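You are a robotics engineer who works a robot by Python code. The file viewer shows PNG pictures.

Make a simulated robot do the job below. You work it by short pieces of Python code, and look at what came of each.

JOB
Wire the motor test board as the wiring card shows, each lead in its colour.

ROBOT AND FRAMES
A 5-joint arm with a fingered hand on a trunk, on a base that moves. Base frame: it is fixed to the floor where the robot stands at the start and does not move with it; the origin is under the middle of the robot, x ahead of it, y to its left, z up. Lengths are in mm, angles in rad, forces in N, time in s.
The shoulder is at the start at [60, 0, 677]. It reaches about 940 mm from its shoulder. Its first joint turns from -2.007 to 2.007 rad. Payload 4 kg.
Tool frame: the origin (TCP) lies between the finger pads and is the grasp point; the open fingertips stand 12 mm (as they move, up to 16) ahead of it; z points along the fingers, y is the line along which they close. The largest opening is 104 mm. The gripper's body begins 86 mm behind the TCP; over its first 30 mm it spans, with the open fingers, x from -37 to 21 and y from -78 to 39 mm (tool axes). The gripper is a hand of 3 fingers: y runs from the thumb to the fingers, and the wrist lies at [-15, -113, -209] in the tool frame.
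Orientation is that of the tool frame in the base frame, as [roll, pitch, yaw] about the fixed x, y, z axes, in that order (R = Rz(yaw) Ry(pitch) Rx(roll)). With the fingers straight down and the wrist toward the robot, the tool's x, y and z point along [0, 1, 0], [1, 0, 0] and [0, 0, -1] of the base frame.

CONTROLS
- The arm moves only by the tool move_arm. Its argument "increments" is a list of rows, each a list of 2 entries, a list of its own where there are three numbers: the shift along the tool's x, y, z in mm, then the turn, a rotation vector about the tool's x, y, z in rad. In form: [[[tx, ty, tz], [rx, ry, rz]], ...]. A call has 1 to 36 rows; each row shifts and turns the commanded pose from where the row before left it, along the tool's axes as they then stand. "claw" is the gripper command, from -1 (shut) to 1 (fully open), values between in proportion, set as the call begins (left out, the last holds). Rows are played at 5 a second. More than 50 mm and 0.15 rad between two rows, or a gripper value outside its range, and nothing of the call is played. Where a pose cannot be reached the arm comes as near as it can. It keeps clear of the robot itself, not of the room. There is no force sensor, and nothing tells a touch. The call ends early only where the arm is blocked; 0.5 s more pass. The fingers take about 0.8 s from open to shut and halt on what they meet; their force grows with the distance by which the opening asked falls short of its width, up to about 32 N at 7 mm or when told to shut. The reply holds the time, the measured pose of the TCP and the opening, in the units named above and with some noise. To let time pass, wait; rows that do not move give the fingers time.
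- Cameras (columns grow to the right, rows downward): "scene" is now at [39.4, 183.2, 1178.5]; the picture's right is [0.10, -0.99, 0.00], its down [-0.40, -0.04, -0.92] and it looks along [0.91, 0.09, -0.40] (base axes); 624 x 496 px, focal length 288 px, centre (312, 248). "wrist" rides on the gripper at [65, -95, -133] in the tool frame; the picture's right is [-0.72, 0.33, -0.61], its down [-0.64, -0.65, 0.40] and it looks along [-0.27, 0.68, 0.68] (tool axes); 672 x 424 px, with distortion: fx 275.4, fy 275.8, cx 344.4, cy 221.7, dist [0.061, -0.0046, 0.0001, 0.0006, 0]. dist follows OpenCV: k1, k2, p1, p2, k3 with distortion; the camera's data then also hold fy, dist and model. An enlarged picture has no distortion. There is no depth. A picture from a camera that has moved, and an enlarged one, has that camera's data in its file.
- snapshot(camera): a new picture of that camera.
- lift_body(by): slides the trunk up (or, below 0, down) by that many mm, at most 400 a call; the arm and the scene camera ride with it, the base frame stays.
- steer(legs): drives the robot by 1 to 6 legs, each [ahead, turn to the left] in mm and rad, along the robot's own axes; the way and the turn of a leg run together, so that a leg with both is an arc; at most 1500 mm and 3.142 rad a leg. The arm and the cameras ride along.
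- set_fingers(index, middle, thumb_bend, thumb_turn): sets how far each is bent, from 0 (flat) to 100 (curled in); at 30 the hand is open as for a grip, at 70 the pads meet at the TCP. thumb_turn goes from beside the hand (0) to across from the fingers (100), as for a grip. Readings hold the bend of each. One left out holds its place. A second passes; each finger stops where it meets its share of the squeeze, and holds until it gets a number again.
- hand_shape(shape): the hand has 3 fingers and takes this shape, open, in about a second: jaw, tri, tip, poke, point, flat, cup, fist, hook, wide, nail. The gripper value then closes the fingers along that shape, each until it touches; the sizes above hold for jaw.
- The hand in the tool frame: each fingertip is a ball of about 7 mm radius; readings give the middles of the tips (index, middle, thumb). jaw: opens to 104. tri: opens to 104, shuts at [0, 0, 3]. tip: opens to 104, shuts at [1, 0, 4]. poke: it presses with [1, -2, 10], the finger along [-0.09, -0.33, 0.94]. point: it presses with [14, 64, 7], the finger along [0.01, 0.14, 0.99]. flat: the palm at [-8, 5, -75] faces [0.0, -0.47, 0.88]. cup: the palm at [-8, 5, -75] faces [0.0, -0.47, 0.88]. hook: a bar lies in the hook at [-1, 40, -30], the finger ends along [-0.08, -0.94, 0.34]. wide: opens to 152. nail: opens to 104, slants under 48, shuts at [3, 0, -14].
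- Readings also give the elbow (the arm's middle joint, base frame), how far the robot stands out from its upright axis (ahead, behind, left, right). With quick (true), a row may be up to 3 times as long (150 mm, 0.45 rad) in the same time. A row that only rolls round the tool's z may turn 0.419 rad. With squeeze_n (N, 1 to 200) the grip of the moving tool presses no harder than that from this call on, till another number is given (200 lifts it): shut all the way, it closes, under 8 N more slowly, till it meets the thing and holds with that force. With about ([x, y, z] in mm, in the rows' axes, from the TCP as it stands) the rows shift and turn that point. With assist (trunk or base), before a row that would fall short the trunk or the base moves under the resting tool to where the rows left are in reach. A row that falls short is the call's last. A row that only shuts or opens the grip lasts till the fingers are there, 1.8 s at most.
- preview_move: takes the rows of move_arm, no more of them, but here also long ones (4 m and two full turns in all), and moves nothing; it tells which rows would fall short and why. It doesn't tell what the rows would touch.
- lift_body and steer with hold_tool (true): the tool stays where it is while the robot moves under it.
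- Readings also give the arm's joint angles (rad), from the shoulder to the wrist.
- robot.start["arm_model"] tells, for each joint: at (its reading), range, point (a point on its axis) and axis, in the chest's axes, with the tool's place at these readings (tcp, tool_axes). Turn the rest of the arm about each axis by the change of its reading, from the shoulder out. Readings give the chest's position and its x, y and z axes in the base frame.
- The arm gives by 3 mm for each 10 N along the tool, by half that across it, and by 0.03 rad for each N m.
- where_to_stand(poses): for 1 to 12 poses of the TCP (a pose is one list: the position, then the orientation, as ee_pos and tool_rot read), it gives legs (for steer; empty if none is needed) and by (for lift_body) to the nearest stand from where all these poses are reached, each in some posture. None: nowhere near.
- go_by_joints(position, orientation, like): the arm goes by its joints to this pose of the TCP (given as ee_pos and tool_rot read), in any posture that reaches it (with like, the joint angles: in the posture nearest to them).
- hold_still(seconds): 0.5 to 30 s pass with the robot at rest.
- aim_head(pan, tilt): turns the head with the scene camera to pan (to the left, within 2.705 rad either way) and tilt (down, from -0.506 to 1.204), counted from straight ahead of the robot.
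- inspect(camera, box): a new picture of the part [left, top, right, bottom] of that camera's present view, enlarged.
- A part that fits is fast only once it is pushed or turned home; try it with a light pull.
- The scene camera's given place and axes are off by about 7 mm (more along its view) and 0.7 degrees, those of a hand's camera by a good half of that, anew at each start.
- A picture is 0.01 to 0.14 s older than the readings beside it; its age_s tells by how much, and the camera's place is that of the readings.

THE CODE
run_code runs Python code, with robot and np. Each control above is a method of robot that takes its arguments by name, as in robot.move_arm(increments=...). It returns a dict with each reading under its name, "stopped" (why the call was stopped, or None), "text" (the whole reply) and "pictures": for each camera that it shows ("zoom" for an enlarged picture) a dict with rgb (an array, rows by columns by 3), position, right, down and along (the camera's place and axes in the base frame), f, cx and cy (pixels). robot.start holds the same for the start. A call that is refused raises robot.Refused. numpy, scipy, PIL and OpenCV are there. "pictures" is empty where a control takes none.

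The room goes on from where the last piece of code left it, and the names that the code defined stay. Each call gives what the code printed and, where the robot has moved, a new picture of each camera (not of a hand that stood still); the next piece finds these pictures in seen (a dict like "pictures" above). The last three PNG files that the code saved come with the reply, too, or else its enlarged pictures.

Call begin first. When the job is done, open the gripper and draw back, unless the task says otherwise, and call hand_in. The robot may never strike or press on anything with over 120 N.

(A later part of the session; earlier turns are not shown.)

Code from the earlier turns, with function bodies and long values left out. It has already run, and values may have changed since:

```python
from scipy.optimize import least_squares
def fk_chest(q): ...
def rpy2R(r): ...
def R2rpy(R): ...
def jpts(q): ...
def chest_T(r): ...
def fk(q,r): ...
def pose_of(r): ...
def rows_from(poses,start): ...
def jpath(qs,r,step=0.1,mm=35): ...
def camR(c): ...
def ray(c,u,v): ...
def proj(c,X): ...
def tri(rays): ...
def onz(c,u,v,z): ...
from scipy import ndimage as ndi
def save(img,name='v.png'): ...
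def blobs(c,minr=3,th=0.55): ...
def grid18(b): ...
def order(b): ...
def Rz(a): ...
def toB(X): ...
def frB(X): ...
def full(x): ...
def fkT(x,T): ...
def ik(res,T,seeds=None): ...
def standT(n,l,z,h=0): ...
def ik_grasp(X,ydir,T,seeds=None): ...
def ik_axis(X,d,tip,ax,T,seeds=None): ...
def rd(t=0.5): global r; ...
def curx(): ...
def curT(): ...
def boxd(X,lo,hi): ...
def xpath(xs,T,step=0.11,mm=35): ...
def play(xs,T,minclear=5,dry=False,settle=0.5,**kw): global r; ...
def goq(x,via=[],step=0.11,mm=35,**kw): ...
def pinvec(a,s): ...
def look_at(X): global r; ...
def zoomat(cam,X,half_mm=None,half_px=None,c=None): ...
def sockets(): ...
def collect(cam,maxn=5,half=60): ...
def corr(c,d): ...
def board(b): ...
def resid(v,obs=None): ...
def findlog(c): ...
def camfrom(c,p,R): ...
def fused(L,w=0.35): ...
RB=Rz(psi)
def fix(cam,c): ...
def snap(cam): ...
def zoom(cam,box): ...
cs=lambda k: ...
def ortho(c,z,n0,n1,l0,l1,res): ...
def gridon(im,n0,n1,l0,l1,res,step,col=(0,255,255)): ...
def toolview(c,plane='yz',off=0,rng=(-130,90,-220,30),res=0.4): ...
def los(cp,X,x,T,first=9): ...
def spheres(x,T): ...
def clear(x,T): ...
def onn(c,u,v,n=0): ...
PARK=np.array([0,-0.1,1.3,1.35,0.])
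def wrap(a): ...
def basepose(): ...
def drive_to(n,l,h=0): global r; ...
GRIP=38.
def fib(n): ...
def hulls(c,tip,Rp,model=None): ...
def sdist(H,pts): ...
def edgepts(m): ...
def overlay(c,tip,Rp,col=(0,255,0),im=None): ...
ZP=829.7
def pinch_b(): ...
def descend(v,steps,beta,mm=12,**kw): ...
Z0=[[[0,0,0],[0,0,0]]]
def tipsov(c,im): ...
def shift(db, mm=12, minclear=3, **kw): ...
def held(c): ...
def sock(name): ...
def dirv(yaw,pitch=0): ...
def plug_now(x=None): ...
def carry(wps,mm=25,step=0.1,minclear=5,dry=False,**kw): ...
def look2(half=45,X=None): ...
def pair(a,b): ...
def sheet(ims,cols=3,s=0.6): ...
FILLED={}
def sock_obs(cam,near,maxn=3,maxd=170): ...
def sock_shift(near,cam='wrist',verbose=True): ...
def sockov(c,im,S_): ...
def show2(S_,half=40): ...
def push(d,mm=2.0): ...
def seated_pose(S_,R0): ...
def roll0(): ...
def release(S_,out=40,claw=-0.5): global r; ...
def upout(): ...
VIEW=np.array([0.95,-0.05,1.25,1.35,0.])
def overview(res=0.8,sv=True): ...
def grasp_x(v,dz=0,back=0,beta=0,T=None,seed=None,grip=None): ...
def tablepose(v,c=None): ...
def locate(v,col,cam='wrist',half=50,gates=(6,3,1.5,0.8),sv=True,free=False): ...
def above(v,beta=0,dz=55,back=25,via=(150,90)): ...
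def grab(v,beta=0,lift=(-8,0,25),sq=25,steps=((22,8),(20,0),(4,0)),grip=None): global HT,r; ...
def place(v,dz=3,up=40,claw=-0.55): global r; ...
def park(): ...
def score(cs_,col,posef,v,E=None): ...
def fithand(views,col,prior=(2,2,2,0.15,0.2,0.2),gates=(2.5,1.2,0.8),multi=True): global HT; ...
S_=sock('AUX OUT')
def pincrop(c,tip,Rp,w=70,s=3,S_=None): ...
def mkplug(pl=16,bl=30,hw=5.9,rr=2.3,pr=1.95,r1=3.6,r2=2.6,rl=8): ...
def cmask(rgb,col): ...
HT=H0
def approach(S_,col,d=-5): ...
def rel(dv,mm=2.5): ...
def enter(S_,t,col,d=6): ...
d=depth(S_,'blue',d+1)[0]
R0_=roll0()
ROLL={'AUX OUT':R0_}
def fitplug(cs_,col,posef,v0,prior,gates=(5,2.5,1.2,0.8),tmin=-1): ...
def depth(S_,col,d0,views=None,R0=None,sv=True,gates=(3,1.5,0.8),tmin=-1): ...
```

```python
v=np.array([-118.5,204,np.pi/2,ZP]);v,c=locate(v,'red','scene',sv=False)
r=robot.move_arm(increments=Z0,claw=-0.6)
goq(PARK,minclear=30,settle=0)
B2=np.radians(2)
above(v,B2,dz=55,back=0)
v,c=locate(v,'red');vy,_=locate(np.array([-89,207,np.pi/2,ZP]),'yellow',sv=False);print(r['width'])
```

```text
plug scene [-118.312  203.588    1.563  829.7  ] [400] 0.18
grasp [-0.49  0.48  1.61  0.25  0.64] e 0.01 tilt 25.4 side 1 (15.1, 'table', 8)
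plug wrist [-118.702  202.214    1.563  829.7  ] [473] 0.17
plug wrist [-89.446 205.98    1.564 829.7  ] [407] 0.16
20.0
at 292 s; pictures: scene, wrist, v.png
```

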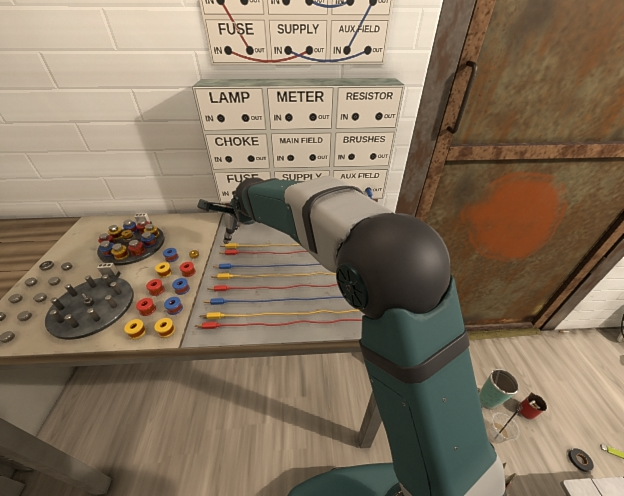

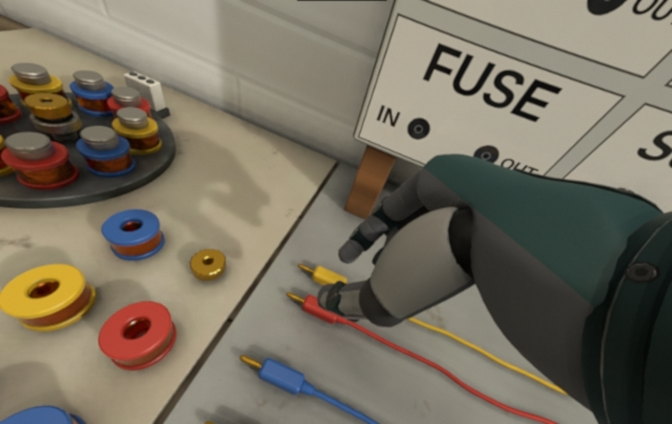

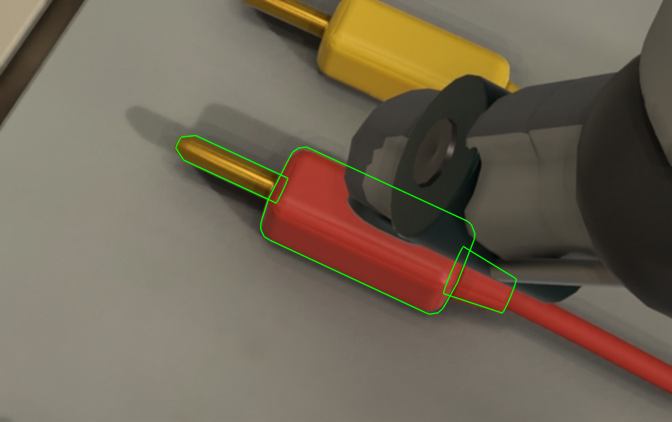

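```python
def grab(v,beta=0,lift=(-8,0,25),sq=25,pre=(),back=0,grip=None):
    global r,HT
    descend(v,list(pre)+[(20,back),(4,back)],beta,grip=grip);descend(v,[(0,back)],beta,grip=grip)
    r=robot.move_arm(increments=Z0,claw=-1,squeeze_n=sq);rd()
    p0,R0=fused(r);tip,Rp=tablepose(v[:4]);t_,R_=R0.T@(tip-p0),R0.T@Rp
    t_[1]+=-1.0-(t_-GRIP*R_[:,0])[1];HT=(t_,R_)
    print('shut',r['width'],r['fingertips'][0],r['fingertips'][2],pinch_b().round(1))
    if lift is not None:
        shift(list(lift),mm=8);print('lifted',r['width'],'axis',HT[1][:,0].round(3))
v[1]=202.8
grab(v,B2,lift=(-12,0,40),back=2.2)
HV=list(look2(45));fithand(HV,'red')
save(pair(*[overlay(c,*held(c)) for c in HV]))
```

```text
pinch [-121.2  194.9  837.2] err [-0.3 -1.   0.1] ee err [-0.5 -0.6  1.2]
pinch [-121.2  196.5  833.8] err [-0.2  0.7  0.7] ee err [-0.1  1.5  1.7]
shut 7.3 [0.8, 9.3, 3.8] [-0.3, -11.5, 2.9] [-120.5  197.   833.7]
lifted 7.5 axis [ 0.901 -0.003  0.434]
fit [-0.219 -0.46   1.217 -0.211 -0.027  0.014] [406, 229] 0.19 tip [32.4 -1.2 21. ] axis [ 0.912 -0.018  0.41 ] tilt 24.2 cam front -6.3
at 300 s; pictures: scene, wrist, v.png
```

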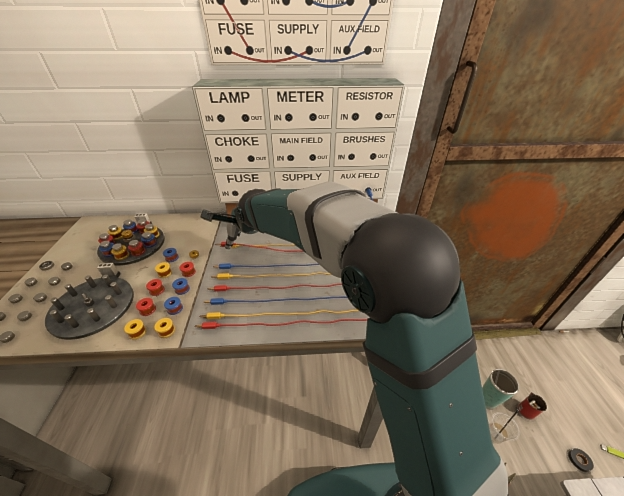

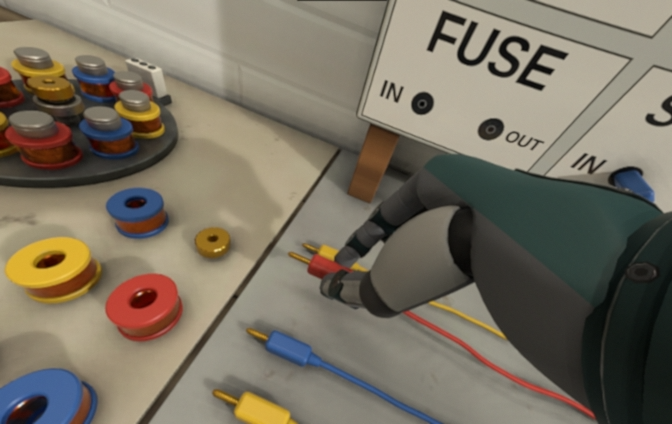

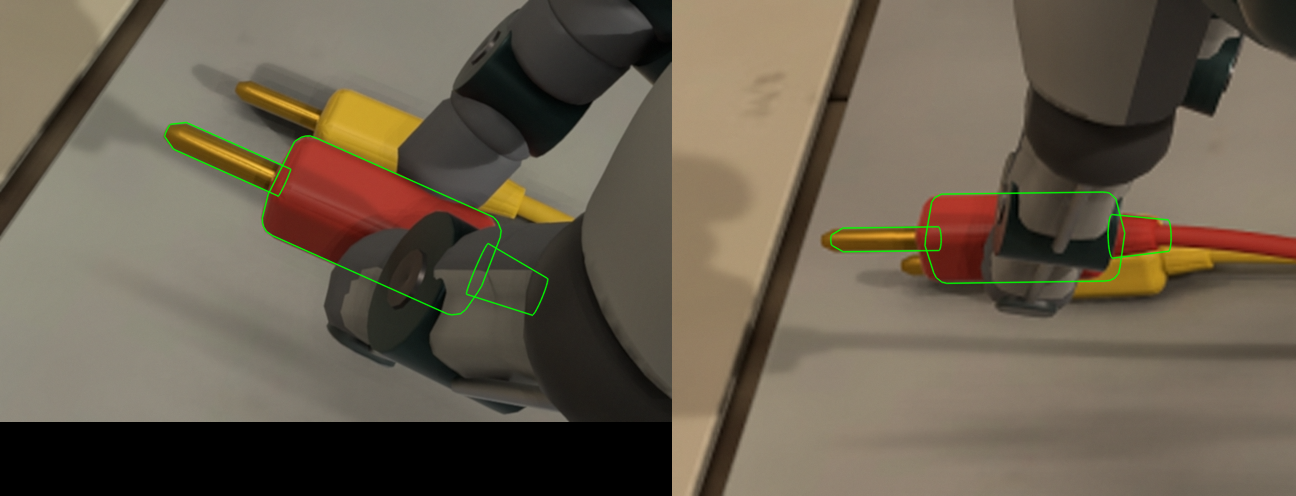

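```python
vp=np.array([-146,160,1.36,ZP])
place(vp,dz=2,claw=-0.6)
v,c=locate(vp,'red',gates=(10,6,3,1.5,0.8),half=60)
print(grasp_x(v)[1:])
```

```text
pinch [-147.   152.9  835.7] err [ 0.5 -0.2  0.6] ee err [ 1.1 -0.3  1.6]
pinch [-168.   157.6  888.1] err [-1.   0.3 -0. ] ee err [-1.8 -0.1  0.9]
plug wrist [-148.289  159.766    1.333  829.7  ] [180] 0.15
(np.float64(0.008744719875556632), 38.064988762177, 1)
at 307 s; pictures: scene, wrist, v.png
```

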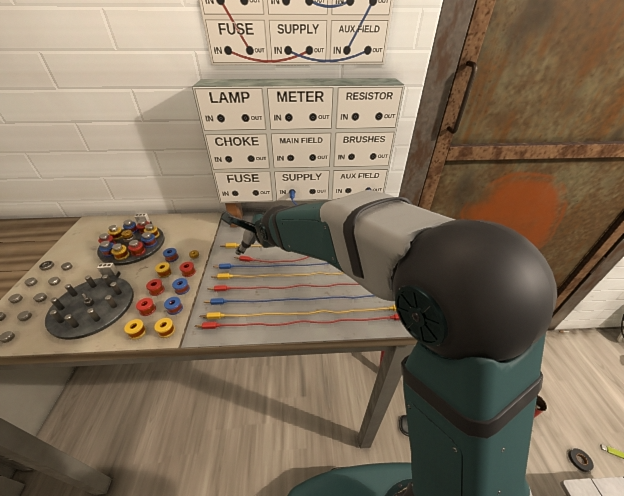

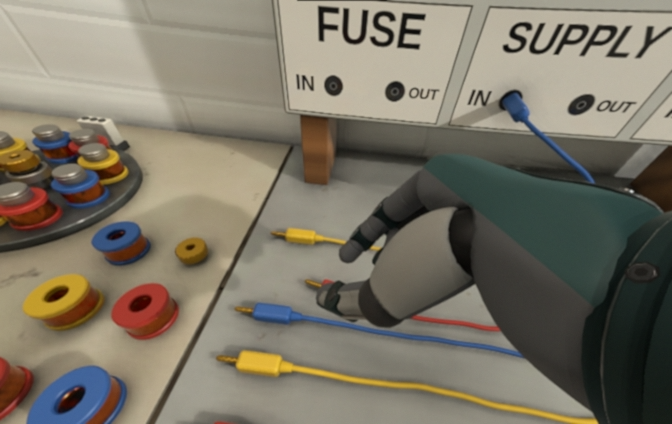

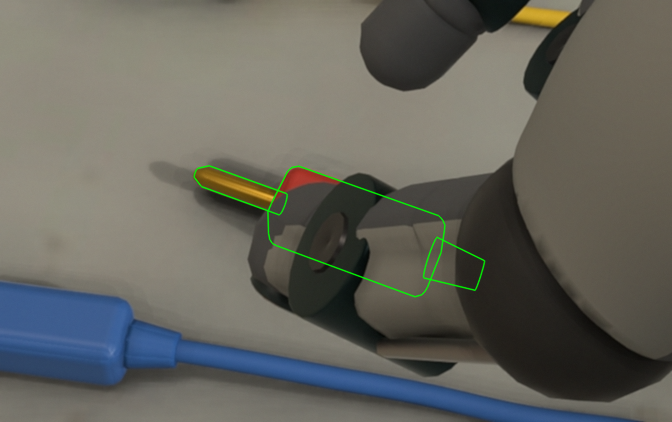

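```python
def view_x(v,beta=0,seed=None):
    x,e,a,s_=grasp_x(v,0,0,beta,seed=seed)
    return grasp_x(v,40,12,beta,seed=x,grip=GRIP+38)[0] if s_>0 else grasp_x(v,55,25,beta,seed=x)[0]
def above(v,beta=0,via=(150,90)):
    x,e,a,s_=grasp_x(v,0,0,beta);print('grasp',x.round(2),'e',round(e,2),'tilt %.1f side %d'%(a,s_),clear(x,curT()))
    goq(view_x(v,beta),via=[grasp_x(v,via[0],via[1],beta,seed=x)[0]] if via else [],minclear=10)
above(v,0,via=None)
v,c=locate(v,'red');im0=overlay(c,*tablepose(v))
grab(v,0,lift=(-10,0,40))
HV=list(look2(45));fithand(HV,'red')
save(sheet([im0]+[overlay(c,*held(c)) for c in HV],3,0.65))
```

```text
grasp [-0.44  0.33  1.92  0.    0.92] e 0.01 tilt 38.1 side 1 (13.9, 'table', 8)
plug wrist [-147.11   159.319    1.351  829.7  ] [512] 0.18
pinch [-148.1  152.7  837.8] err [0.5 0.2 0.7] ee err [0.5 0.1 0.3]
pinch [-148.4  152.6  833.6] err [0.3 0.2 0.5] ee err [0.4 0.2 1.5]
shut 6.9 [0.9, 8.8, 3.8] [0.4, -10.8, 1.7] [-147.8  152.9  833.1]
lifted 7.8 axis [ 0.803 -0.003  0.595]
fit [ 0.616  0.173  0.339 -0.188 -0.055  0.067] [419, 216] 0.18 tip [30. -4. 27.] axis [ 0.829 -0.074  0.554] tilt 33.7 cam front -28.1
at 315 s; pictures: scene, wrist, v.png
```

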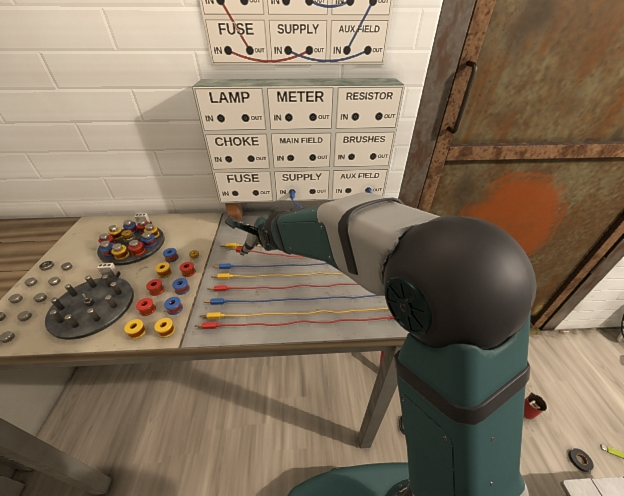

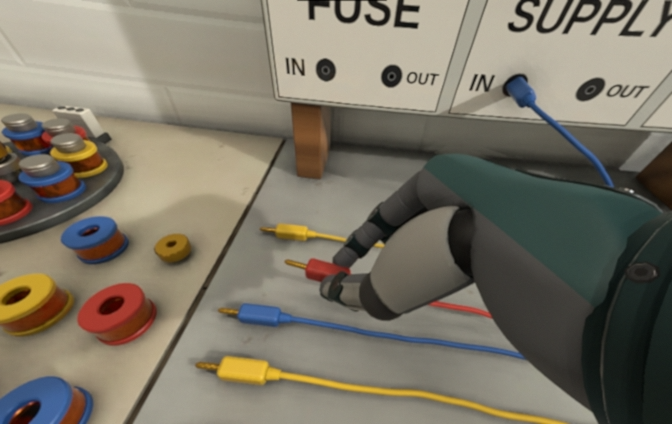

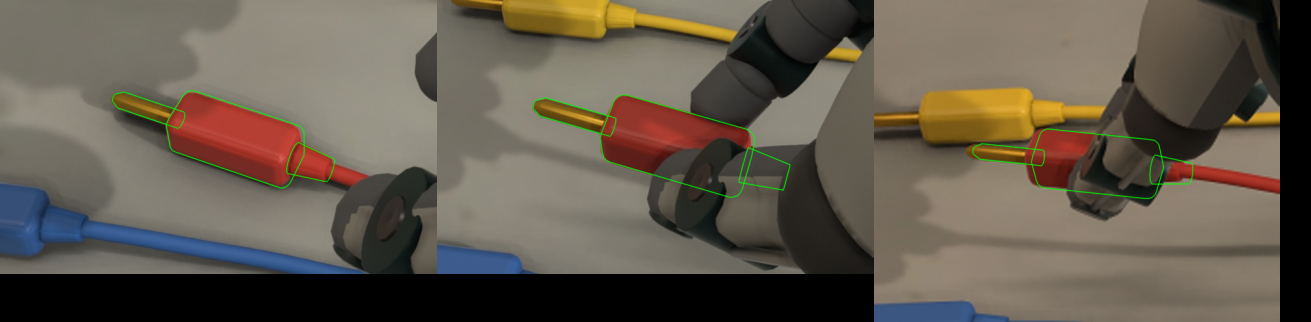

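```python
S_=sock('SUPPLY OUT');COL='red'
def measure(S_,col,poses,extra=[]):
    V=[]
    for w in poses:
        carry([w]);V+=list(look2(40))
    fithand(V[:2],col);fithand(V+extra,col,multi=False)
    save(np.hstack([pincrop(c,*held(c),w=150,s=1) for c in V]),'a.png');return V
carry([([-190,150,940],1.2),([-170,20,1000],0.8)],settle=0);look_at(frB(S_))
V=measure(S_,COL,[(S_+[-50,15,45],0.8),(S_+[-40,0,25],0.35)])
t,cw,cc=approach(S_,COL)
```

```text
fit [ 0.789 -0.45   0.977  0.126  0.012 -0.02 ] [474, 250] 0.2 tip [31.1 -3.  26.9] axis [ 0.825 -0.053  0.563] tilt 34.2 cam front -32.3
fit [ 0.053 -0.118 -0.124 -0.085 -0.001  0.002] [474, 234, 482, 136] 0.18 tip [31.1 -2.9 27. ] axis [ 0.826 -0.055  0.561] tilt 34.2 cam front -32.0
wrist [(9, [0.1, -3.5], np.float64(9.18)), (10, [0.2, -2.5], np.float64(9.25)), (12, [-1.1, -3.2], np.float64(9.13))] shift [-0.72 -0.35 -1.27]
tip-sock [-4.7  1.3 -0.2] [0.001 0.   ] width 8.4
at 325 s; pictures: scene, wrist, a.png, v.png
```

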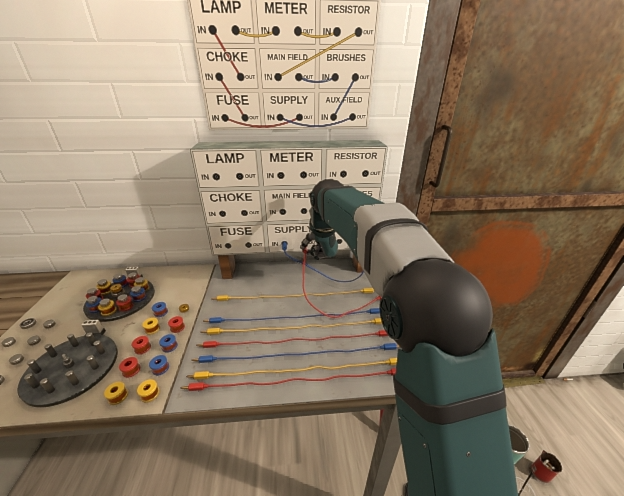

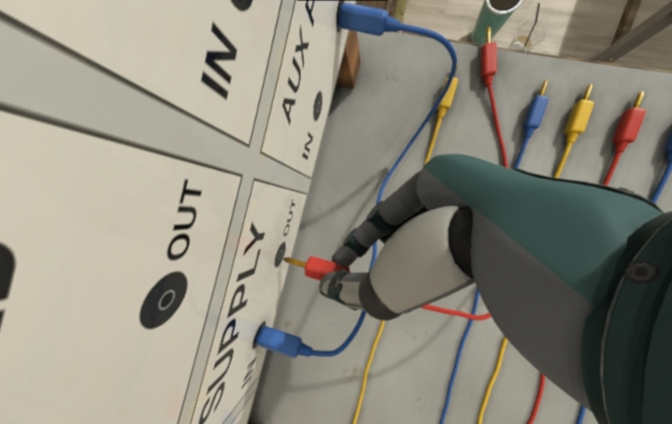

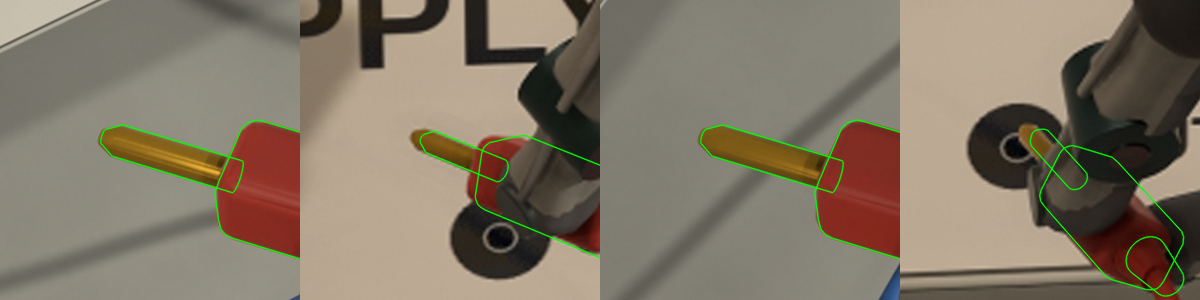

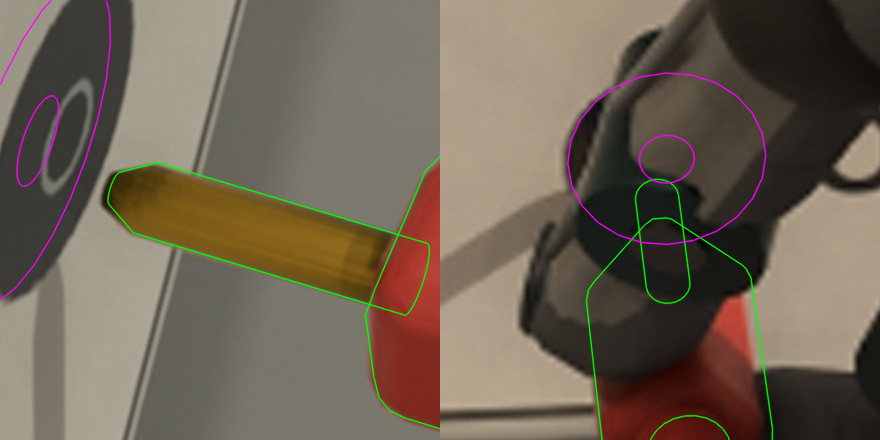

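```python
def look2c(S_,half=40,X=None,verbose=False):
    tw=sock_shift(S_,'wrist',verbose);ts=sock_shift(S_,'scene',verbose)
    cw,cc=look2(half,X);p,R=cw['tool']
    cw['position']=cw['position']-RB@tw;cc['position']=cc['position']-RB@ts
    cw['tool']=cc['tool']=(p-RB@tw,R);cw['tw']=tw
    print('  tw',tw.round(1),'ts',ts.round(1))
    return [cw,cc]
def measure(S_,col,poses,extra=[],multi=True):
    global HT
    V=[]
    for w in poses:
        carry([w]);V+=look2c(S_)
    fithand(V[:2],col,multi=multi)
    if len(V)>2:
        H0=HT;fithand(V[2:4],col,multi=False);HT=H0
        fithand(V+extra,col,multi=False)
    save(np.hstack([pincrop(c,*held(c),w=130,s=1) for c in V]),'a.png');return V
def approach(S_,col,d=-5):
    carry([(S_+[-28,0,0],0),(S_+[d,0,0],0)],mm=15)
    cw,cc=look2c(S_,35);t=cw['tw']
    print('tip-sock',(plug_now()[0]-S_-t).round(1),np.round(plug_now()[1:],3),'width',r['width'])
    save(np.hstack([pincrop(c,*held(c),w=130,s=1,S_=S_) for c in (cw,cc)]))
    return t,cw,cc
carry([(S_+[-35,0,5],0)],settle=0)
V=measure(S_,COL,[(S_+[-45,15,35],0.8),(S_+[-25,0,15],0.45)],multi=False)
t,cw,cc=approach(S_,COL)
```

```text
tw [-1.1 -1.5 -0.8] ts [-0.   0.2 -0.1]
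  tw [-0.8 -0.9 -0.8] ts [ 0.   0.2 -0.1]
fit [-0.714  0.723 -0.294  0.113  0.036 -0.088] [463, 279] 0.19 tip [29.7 -0.1 27.8] axis [0.81  0.036 0.585] tilt 35.8 cam front -44.1
fit [-0.828 -0.176 -0.422 -0.099 -0.003  0.105] [468, 240] 0.18 tip [28.6 -4.  27.8] axis [ 0.806 -0.069  0.588] tilt 36.0 cam front -34.3
fit [ 0.028 -0.09  -0.457  0.071 -0.013  0.002] [465, 287, 199, 147] 0.23 tip [29.7 -0.1 27.8] axis [0.818 0.033 0.575] tilt 35.1 cam front -41.9
  tw [-0.8 -0.8 -0.8] ts [-0.   0.1 -0.1]
tip-sock [-5.   1.6  1.8] [0.002 0.002] width 7.3
at 333 s; pictures: scene, wrist, a.png, v.png
```

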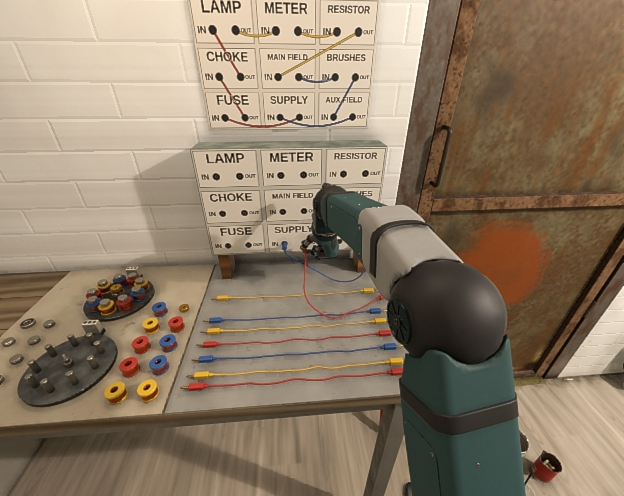

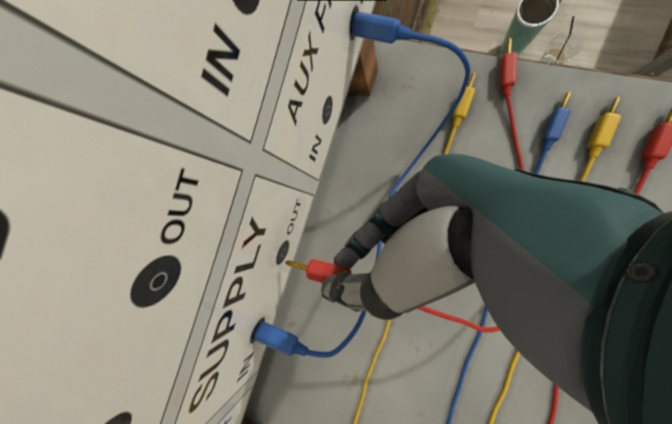

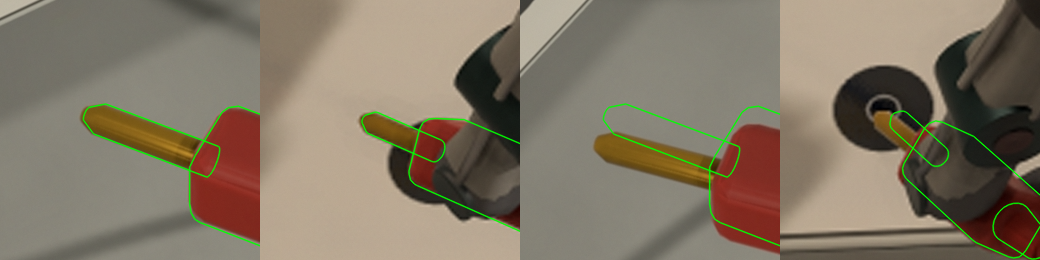

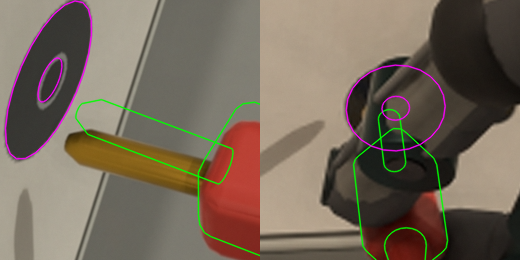

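```python
print(r['fingertips'])
fithand(V[2:4],COL);H1=HT
fithand([cw,cc],COL,multi=False);HT=H1
fithand(V[2:4]+[cw,cc],COL,multi=False)
t,cw,cc=approach(S_,COL);print(r['fingertips'])
H1=HT;fithand([cw,cc],COL,multi=False);HT=H1
```

```text
[[1.1, 9.1, 4.0], [-8.8, -1.5, -58.8], [-0.3, -12.5, 3.1]]
fit [-0.852 -0.099  0.027 -0.145  0.014  0.103] [468, 240] 0.18 tip [28.6 -3.9 27.8] axis [ 0.806 -0.069  0.588] tilt 36.0 cam front -34.2
fit [-0.054  0.067  0.343 -0.066 -0.019  0.005] [536, 86] 0.15 tip [29.1 -4.3 26.9] axis [ 0.816 -0.077  0.573] tilt 34.9 cam front -30.6
fit [ 0.07  -0.038  0.059 -0.039  0.002 -0.002] [470, 236, 538, 89] 0.17 tip [28.7 -3.8 27.8] axis [ 0.805 -0.067  0.589] tilt 36.1 cam front -34.7
  tw [-0.5 -0.2 -0.9] ts [-0.1  0.2 -0.1]
tip-sock [-4.2  1.4  0.7] [ 0.002 -0.002] width 7.9
[[1.1, 9.1, 4.0], [-8.8, -1.5, -58.8], [1.1, -11.9, 2.7]]
fit [ 0.216  0.131  0.697 -0.013 -0.021 -0.026] [526, 79] 0.14 tip [29.8 -3.2 26.6] axis [ 0.821 -0.045  0.569] tilt 34.7 cam front -33.1
at 335 s; pictures: scene, wrist, v.png
```

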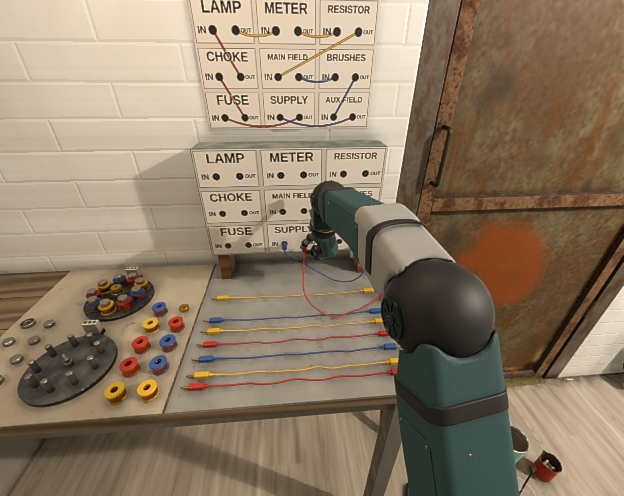

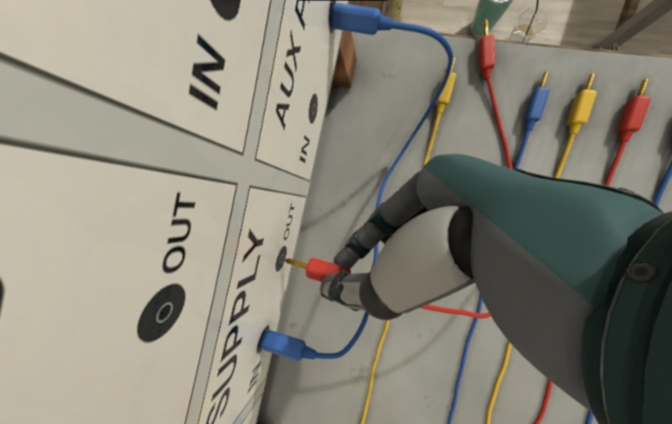

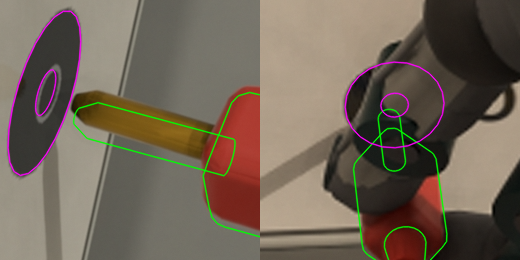

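```python
def pinpix():
    p,R=fused(r);c=zoom('wrist',[270,240,350,290]);m=cmask(c['rgb'],'yellow')
    lab,n=ndi.label(m);sz=np.bincount(lab.ravel());sz[0]=0;ys,xs=np.nonzero(lab==sz.argmax())
    k=185/c['f'];sel=xs<xs.min()+25
    return (np.array([xs.min(),ys[sel].mean()])*k).round(2)
for i in range(5):
    rd(0.5);print('rest',pinpix(),r['width'])
for dv in ([-10,0,0],[0,5,0],[0,-5,0],[0,0,5],[0,0,-5],[10,0,0]):
    rel(np.array(dv),mm=5);print(dv,pinpix(),r['width'])
```

```text
rest [10.2  14.03] 7.9
rest [10.2  14.03] 7.9
rest [10.2  14.03] 7.9
rest [10.2  14.03] 7.9
rest [10.2  14.03] 7.9
[-10, 0, 0] [10.2  13.97] 8.0
[0, 5, 0] [10.2  13.96] 8.0
[0, -5, 0] [10.2  13.95] 8.0
[0, 0, 5] [10.2  13.95] 8.0
[0, 0, -5] [10.2  13.95] 8.0
[10, 0, 0] [10.36 14.35] 7.5
at 344 s; pictures: scene, wrist, 751_zoom.png, 754_zoom.png, 757_zoom.png
```

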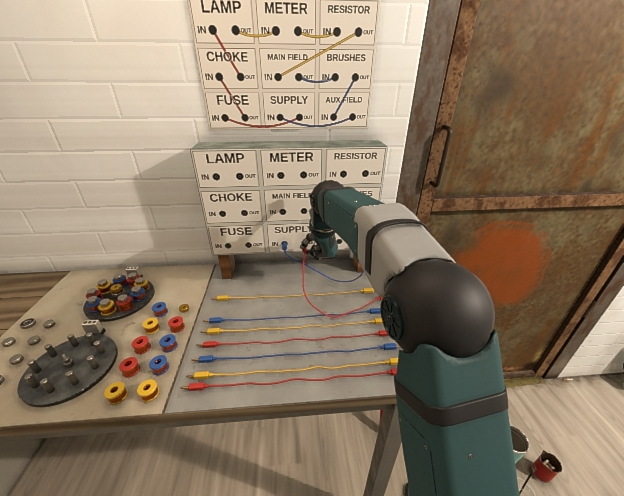

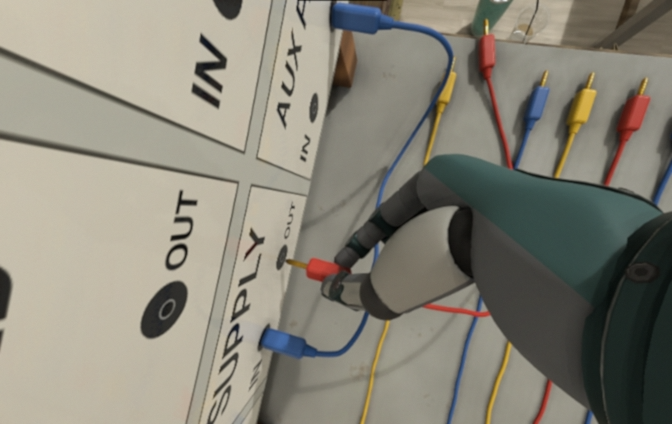

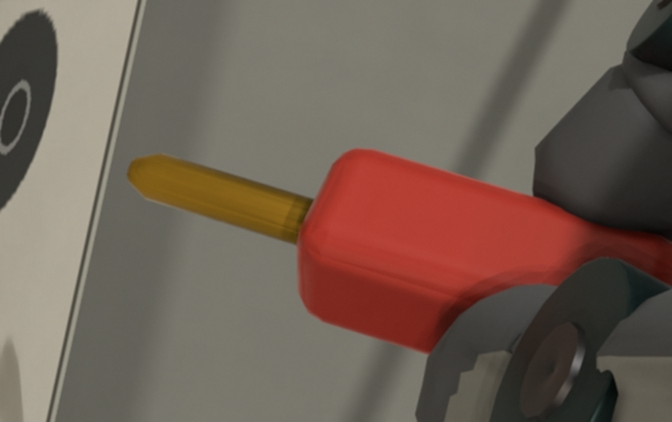

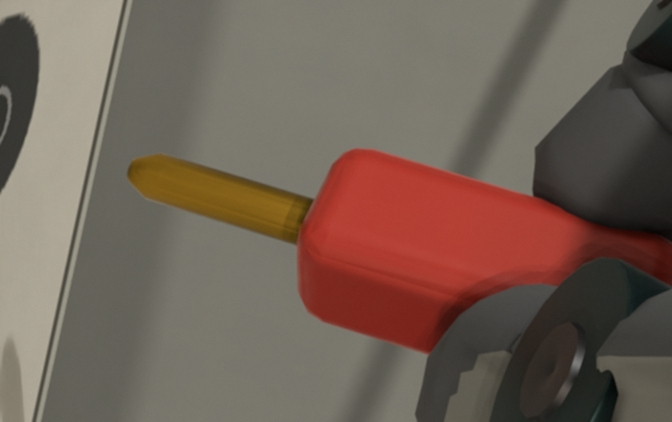

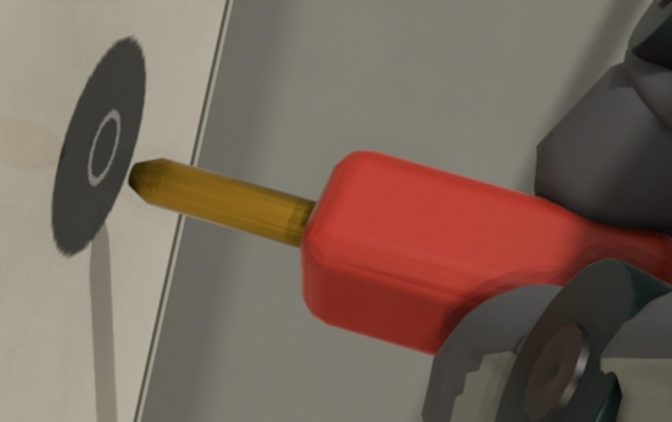

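```python
def final(S_,col):
    cw,cc=look2c(S_,35);t=cw['tw']
    fithand([cw,cc],col,prior=(1,0.5,0.5,0.1,0.03,0.05),multi=False)
    print('tip-sock',(plug_now()[0]-S_-t).round(1),np.round(plug_now()[1:],3))
    save(np.hstack([pincrop(c,*held(c),w=130,s=1,S_=S_) for c in (cw,cc)]),'a.png');return t
t=final(S_,COL)
d=enter(S_,t,COL)[0]
```

```text
tw [-0.8 -1.1 -1.2] ts [-0.1  0.2 -0.1]
fit [ 0.124 -0.19   0.429  0.001 -0.007 -0.018] [531, 81] 0.15 tip [29.3 -3.1 27.2] axis [ 0.812 -0.05   0.581] tilt 35.6 cam front -34.9
tip-sock [-3.9  1.1  1.3] [-0.018 -0.009]
entered [ 5.5 -1.2  0.5] 6.3
depth [ 4.14 -1.31 -0.54 -0.   -0.02  0.  ] [425, 77] 0.21
at 346 s; pictures: scene, wrist, a.png, v.png
```

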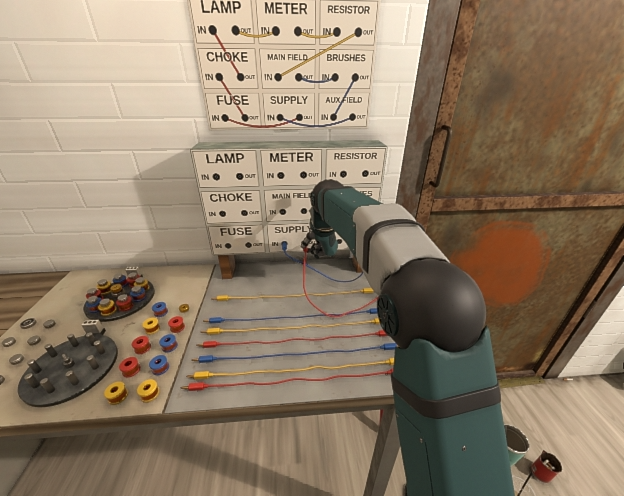

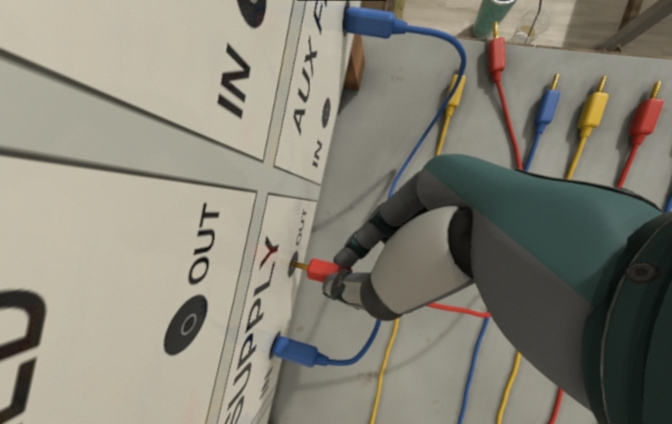

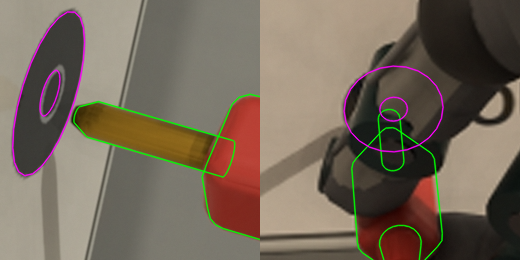

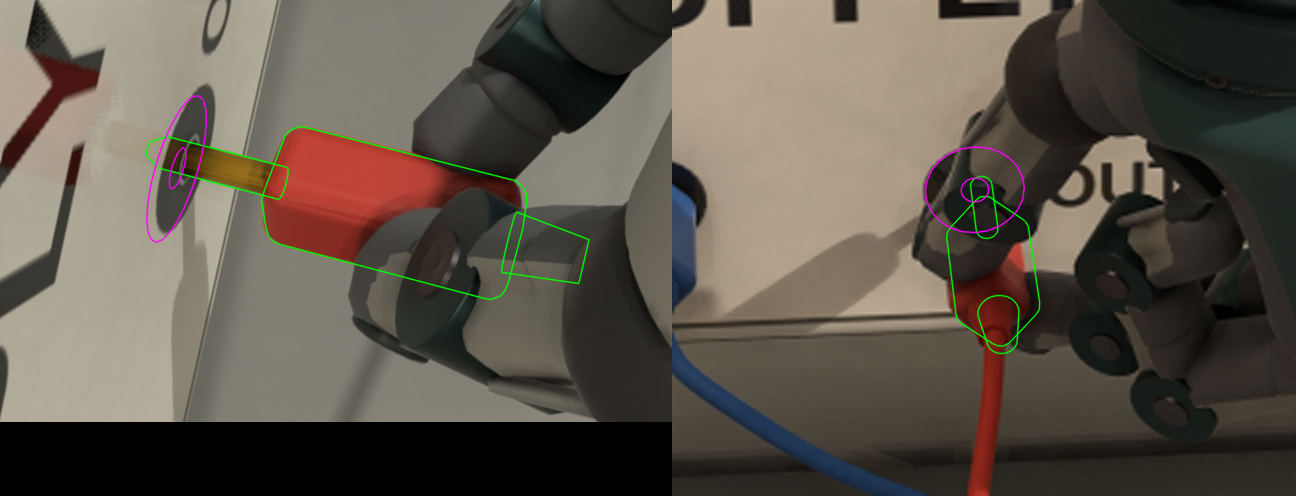

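```python
def seatpic(S_,name='v.png'):
    cw=zoomat('wrist',frB(S_+[-12,0,0]),half_mm=32);cc=zoomat('scene',frB(S_+[-15,0,0]),half_mm=40)
    save(sheet([cw['rgb'],cc['rgb']],2,0.7),name);return cw,cc
def seat(S_,col,steps=(8,5,3,2)):
    for s in steps: push(s)
    return depth(S_,col,15,views=seatpic(S_),sv=False,tmin=0.45)
seat(S_,COL)
```

```text
push 8 -> [10.9 -1.7 -1.3] -0.02 -0.012 6.2 [1.1, 8.6, 4.0] [0.2, -11.0, 1.6]
push 5 -> [15.  -1.6 -0.2] -0.018 -0.01 6.2 [1.1, 8.6, 4.0] [0.2, -11.0, 1.6]
push 3 -> [17.3 -0.4  1.2] -0.018 -0.01 6.2 [0.8, 9.9, 4.6] [0.5, -10.5, 1.6]
push 2 -> [18.1 -1.2  1.3] -0.016 -0.009 6.2 [0.8, 9.9, 4.6] [-1.3, -9.7, 2.1]
depth [16.79 -0.47 -0.18  0.02 -0.01  0.01] [145, 81] 0.22
at 351 s; pictures: scene, wrist, v.png
```

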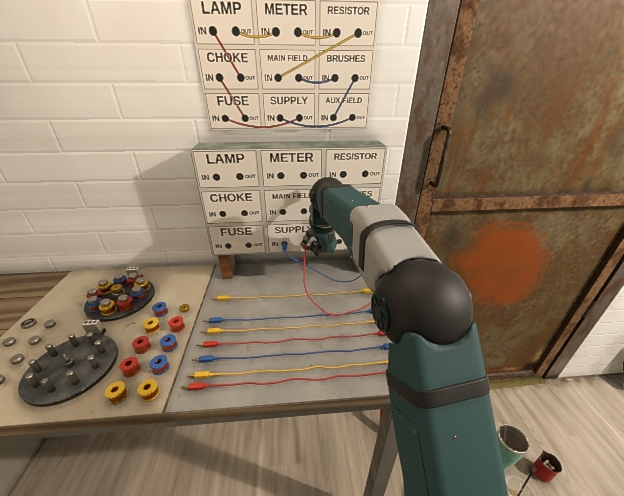

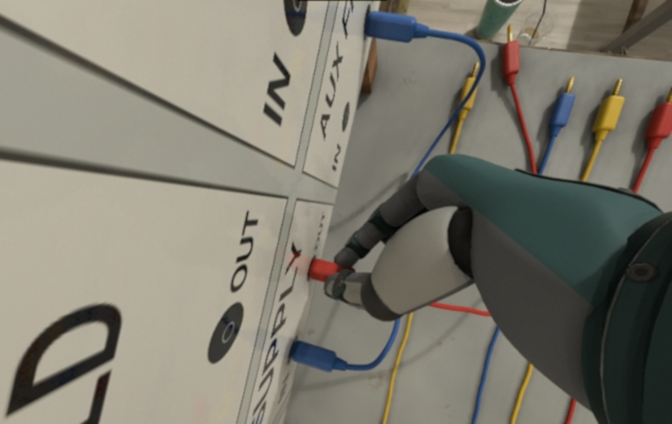

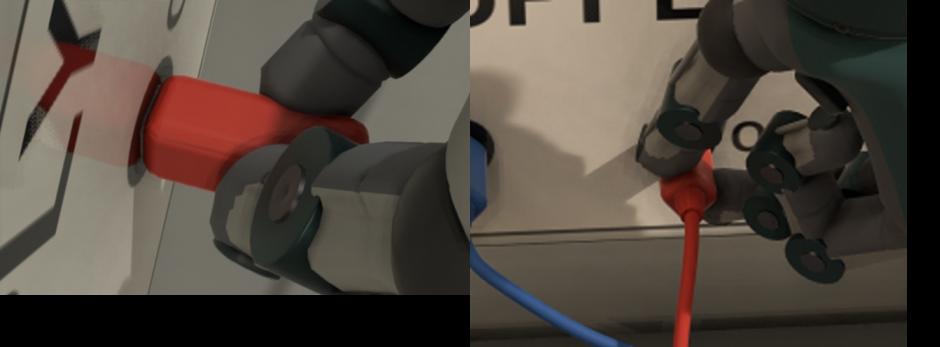

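```python
DEP={}
def letgo(name,col,unload=-7):
    S_=sock(name);push(unload);R0_=roll0();ROLL[name]=R0_
    release(S_);FILLED[name]=col
    Vv=look2c(S_,40,frB(S_+[-20,0,0]))
    DEP[name]=depth(S_,col,16,views=Vv,R0=R0_,tmin=0.45,sv=False)[0]
    save(sheet([overlay(c,*seated_pose(S_,R0_)([16,0,0,0,0,0])) for c in Vv],2,0.6),'a.png')
letgo('SUPPLY OUT',COL)
upout();goq(VIEW*[0.6,1,1,1,1],minclear=30);ov=overview()
```

```text
push -7 -> [15.   0.   0.9] -0.016 -0.003 5.9 [0.9, 8.6, 3.9] [0.6, -10.9, 2.0]
  tw [-1.2 -0.1 -0.7] ts [ 0.1  0.1 -0.1]
depth [15.64 -0.13  0.27  0.05  0.01  0.01] [289, 107] 0.15
at 364 s; pictures: scene, wrist, a.png, v.png
```

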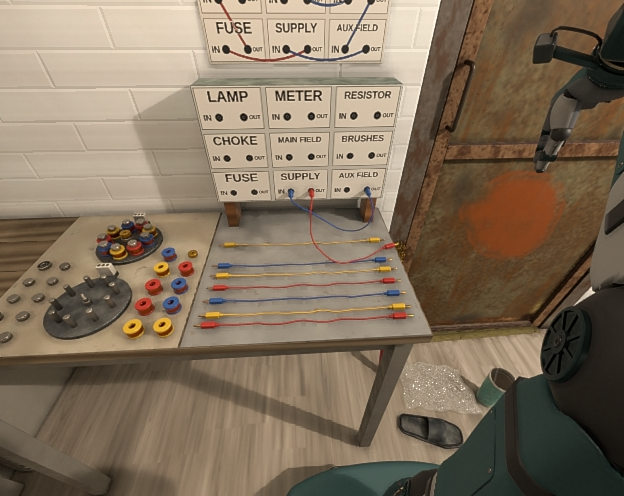

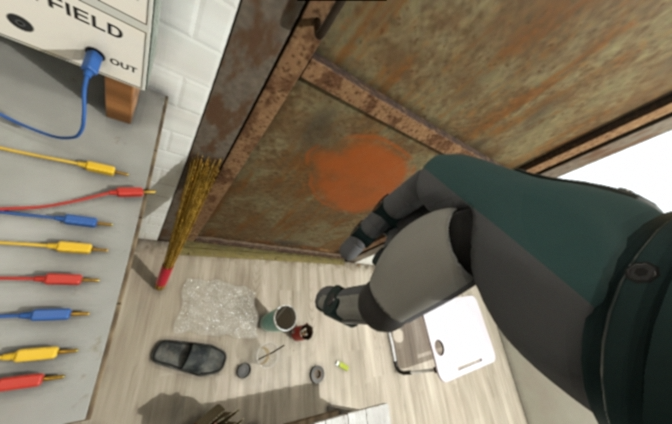

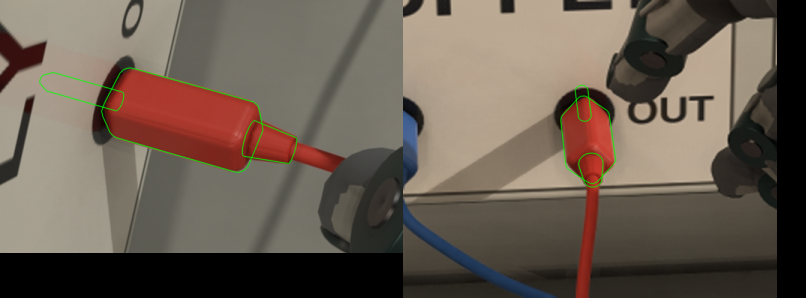

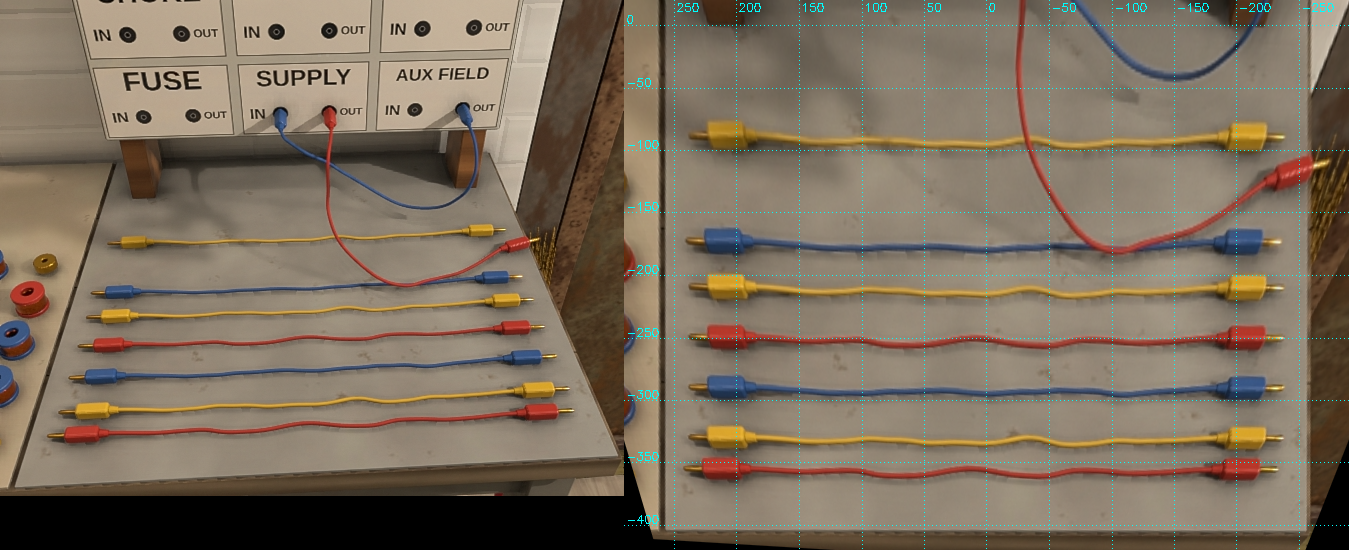

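```python
vR,c=locate(np.array([-118,-246,-1.22,ZP]),'red','scene',sv=False,free=True)
v,c=locate(np.array([-89,207,np.pi/2,ZP]),'yellow','scene',sv=False)
r=robot.move_arm(increments=Z0,claw=-0.55)
goq(PARK,minclear=30,settle=0)
above(v,0);v,c=locate(v,'yellow',sv=False)
grab(v,0,lift=(0,0,15),sq=15)
vp=np.array([-139,205,np.pi/2+0.04,ZP]);place(vp,dz=1.5,up=15,claw=-0.62)
goq(view_x(vp));vY1L,c=locate(vp,'yellow')
```

```text
plug scene [-116.749 -248.751   -1.278  829.715   -0.164   -0.004] [274] 0.22
plug scene [-88.254 207.308   1.583 829.7  ] [388] 0.16
grasp [-0.47  0.58  1.42  0.4   0.59] e 0.01 tilt 22.2 side 1 (16.1, 'table', 1)
plug wrist [-88.896 207.336   1.584 829.7  ] [555] 0.15
pinch [-87.7 200.3 836.9] err [ 1.1 -0.  -0.2] ee err [ 1.7 -0.1 -1. ]
pinch [-87.9 199.7 834.3] err [ 0.9 -0.6  1.2] ee err [ 1.  -1.4  0.9]
shut 5.2 [1.1, 11.7, 4.5] [1.1, -10.2, 2.9] [-88.8 200.  833.9]
lifted 5.8 axis [ 0.926 -0.001  0.378]
pinch [-139.4  197.2  835.3] err [-0.6 -0.8  0.7] ee err [-0.6 -1.4  1.6]
pinch [-158.2  197.9  887. ] err [ 0.5  0.7 -1.1] ee err [ 1.1 -0.1 -1.2]
plug wrist [-139.058  204.162    1.653  829.7  ] [533] 0.16
at 386 s; pictures: scene, wrist, v.png
```

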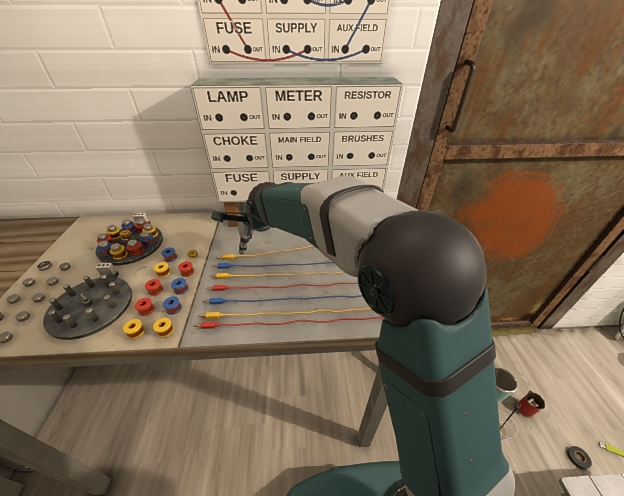

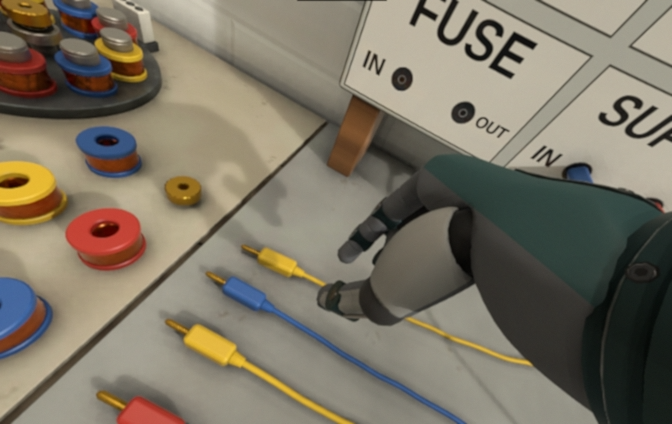

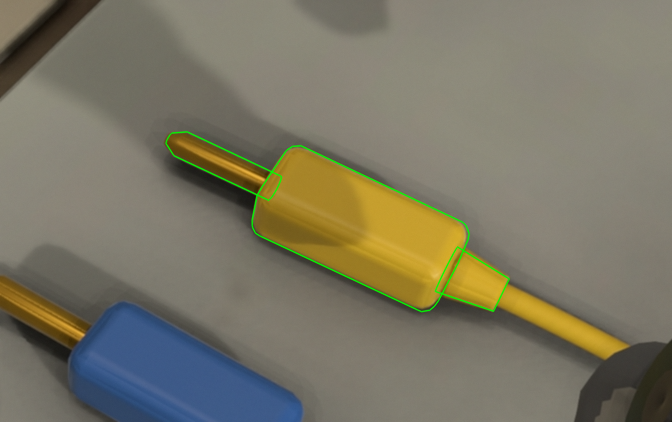

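```python
def hop(v,beta=0,zc=1040,nb=-230):
    # rise, cross in front of the loops, and come to the viewing pose from the front
    T=curT();x0=curx();p,R=fkT(x0,T);b=toB(p)
    if b[2]<zc-20 or b[0]>nb+20: shift([min(0,nb-b[0])*0.6,0,min(60,max(0,zc-b[2]))],mm=25,settle=0);b=toB(fkT(curx(),T)[0]);shift([min(0,nb-b[0]),0,max(0,zc-b[2])],mm=35,settle=0)
    x,e,a,s_=grasp_x(v,0,0,beta);print('grasp',x.round(2),'e',round(e,2),'tilt %.1f side %d'%(a,s_),clear(x,T))
    bk=max(20,v[0]-nb)
    via=[grasp_x(v,zc-834,bk,beta,seed=x)[0],grasp_x(v,65,max(25,bk*0.7),beta,seed=x)[0]]
    goq(view_x(v,beta),via=via,minclear=10)
v=vR[:4].copy();hop(v)
v,c=locate(v,'red',free=True)
```

```text
grasp [ 0.15  0.29  1.83  0.29 -0.56] e 0.01 tilt 20.7 side -1 (15.8, 'table', 1)
plug wrist [-117.822 -245.296   -1.262  829.678    0.118   -0.008] [404] 0.19
at 393 s; pictures: scene, wrist, v.png
```

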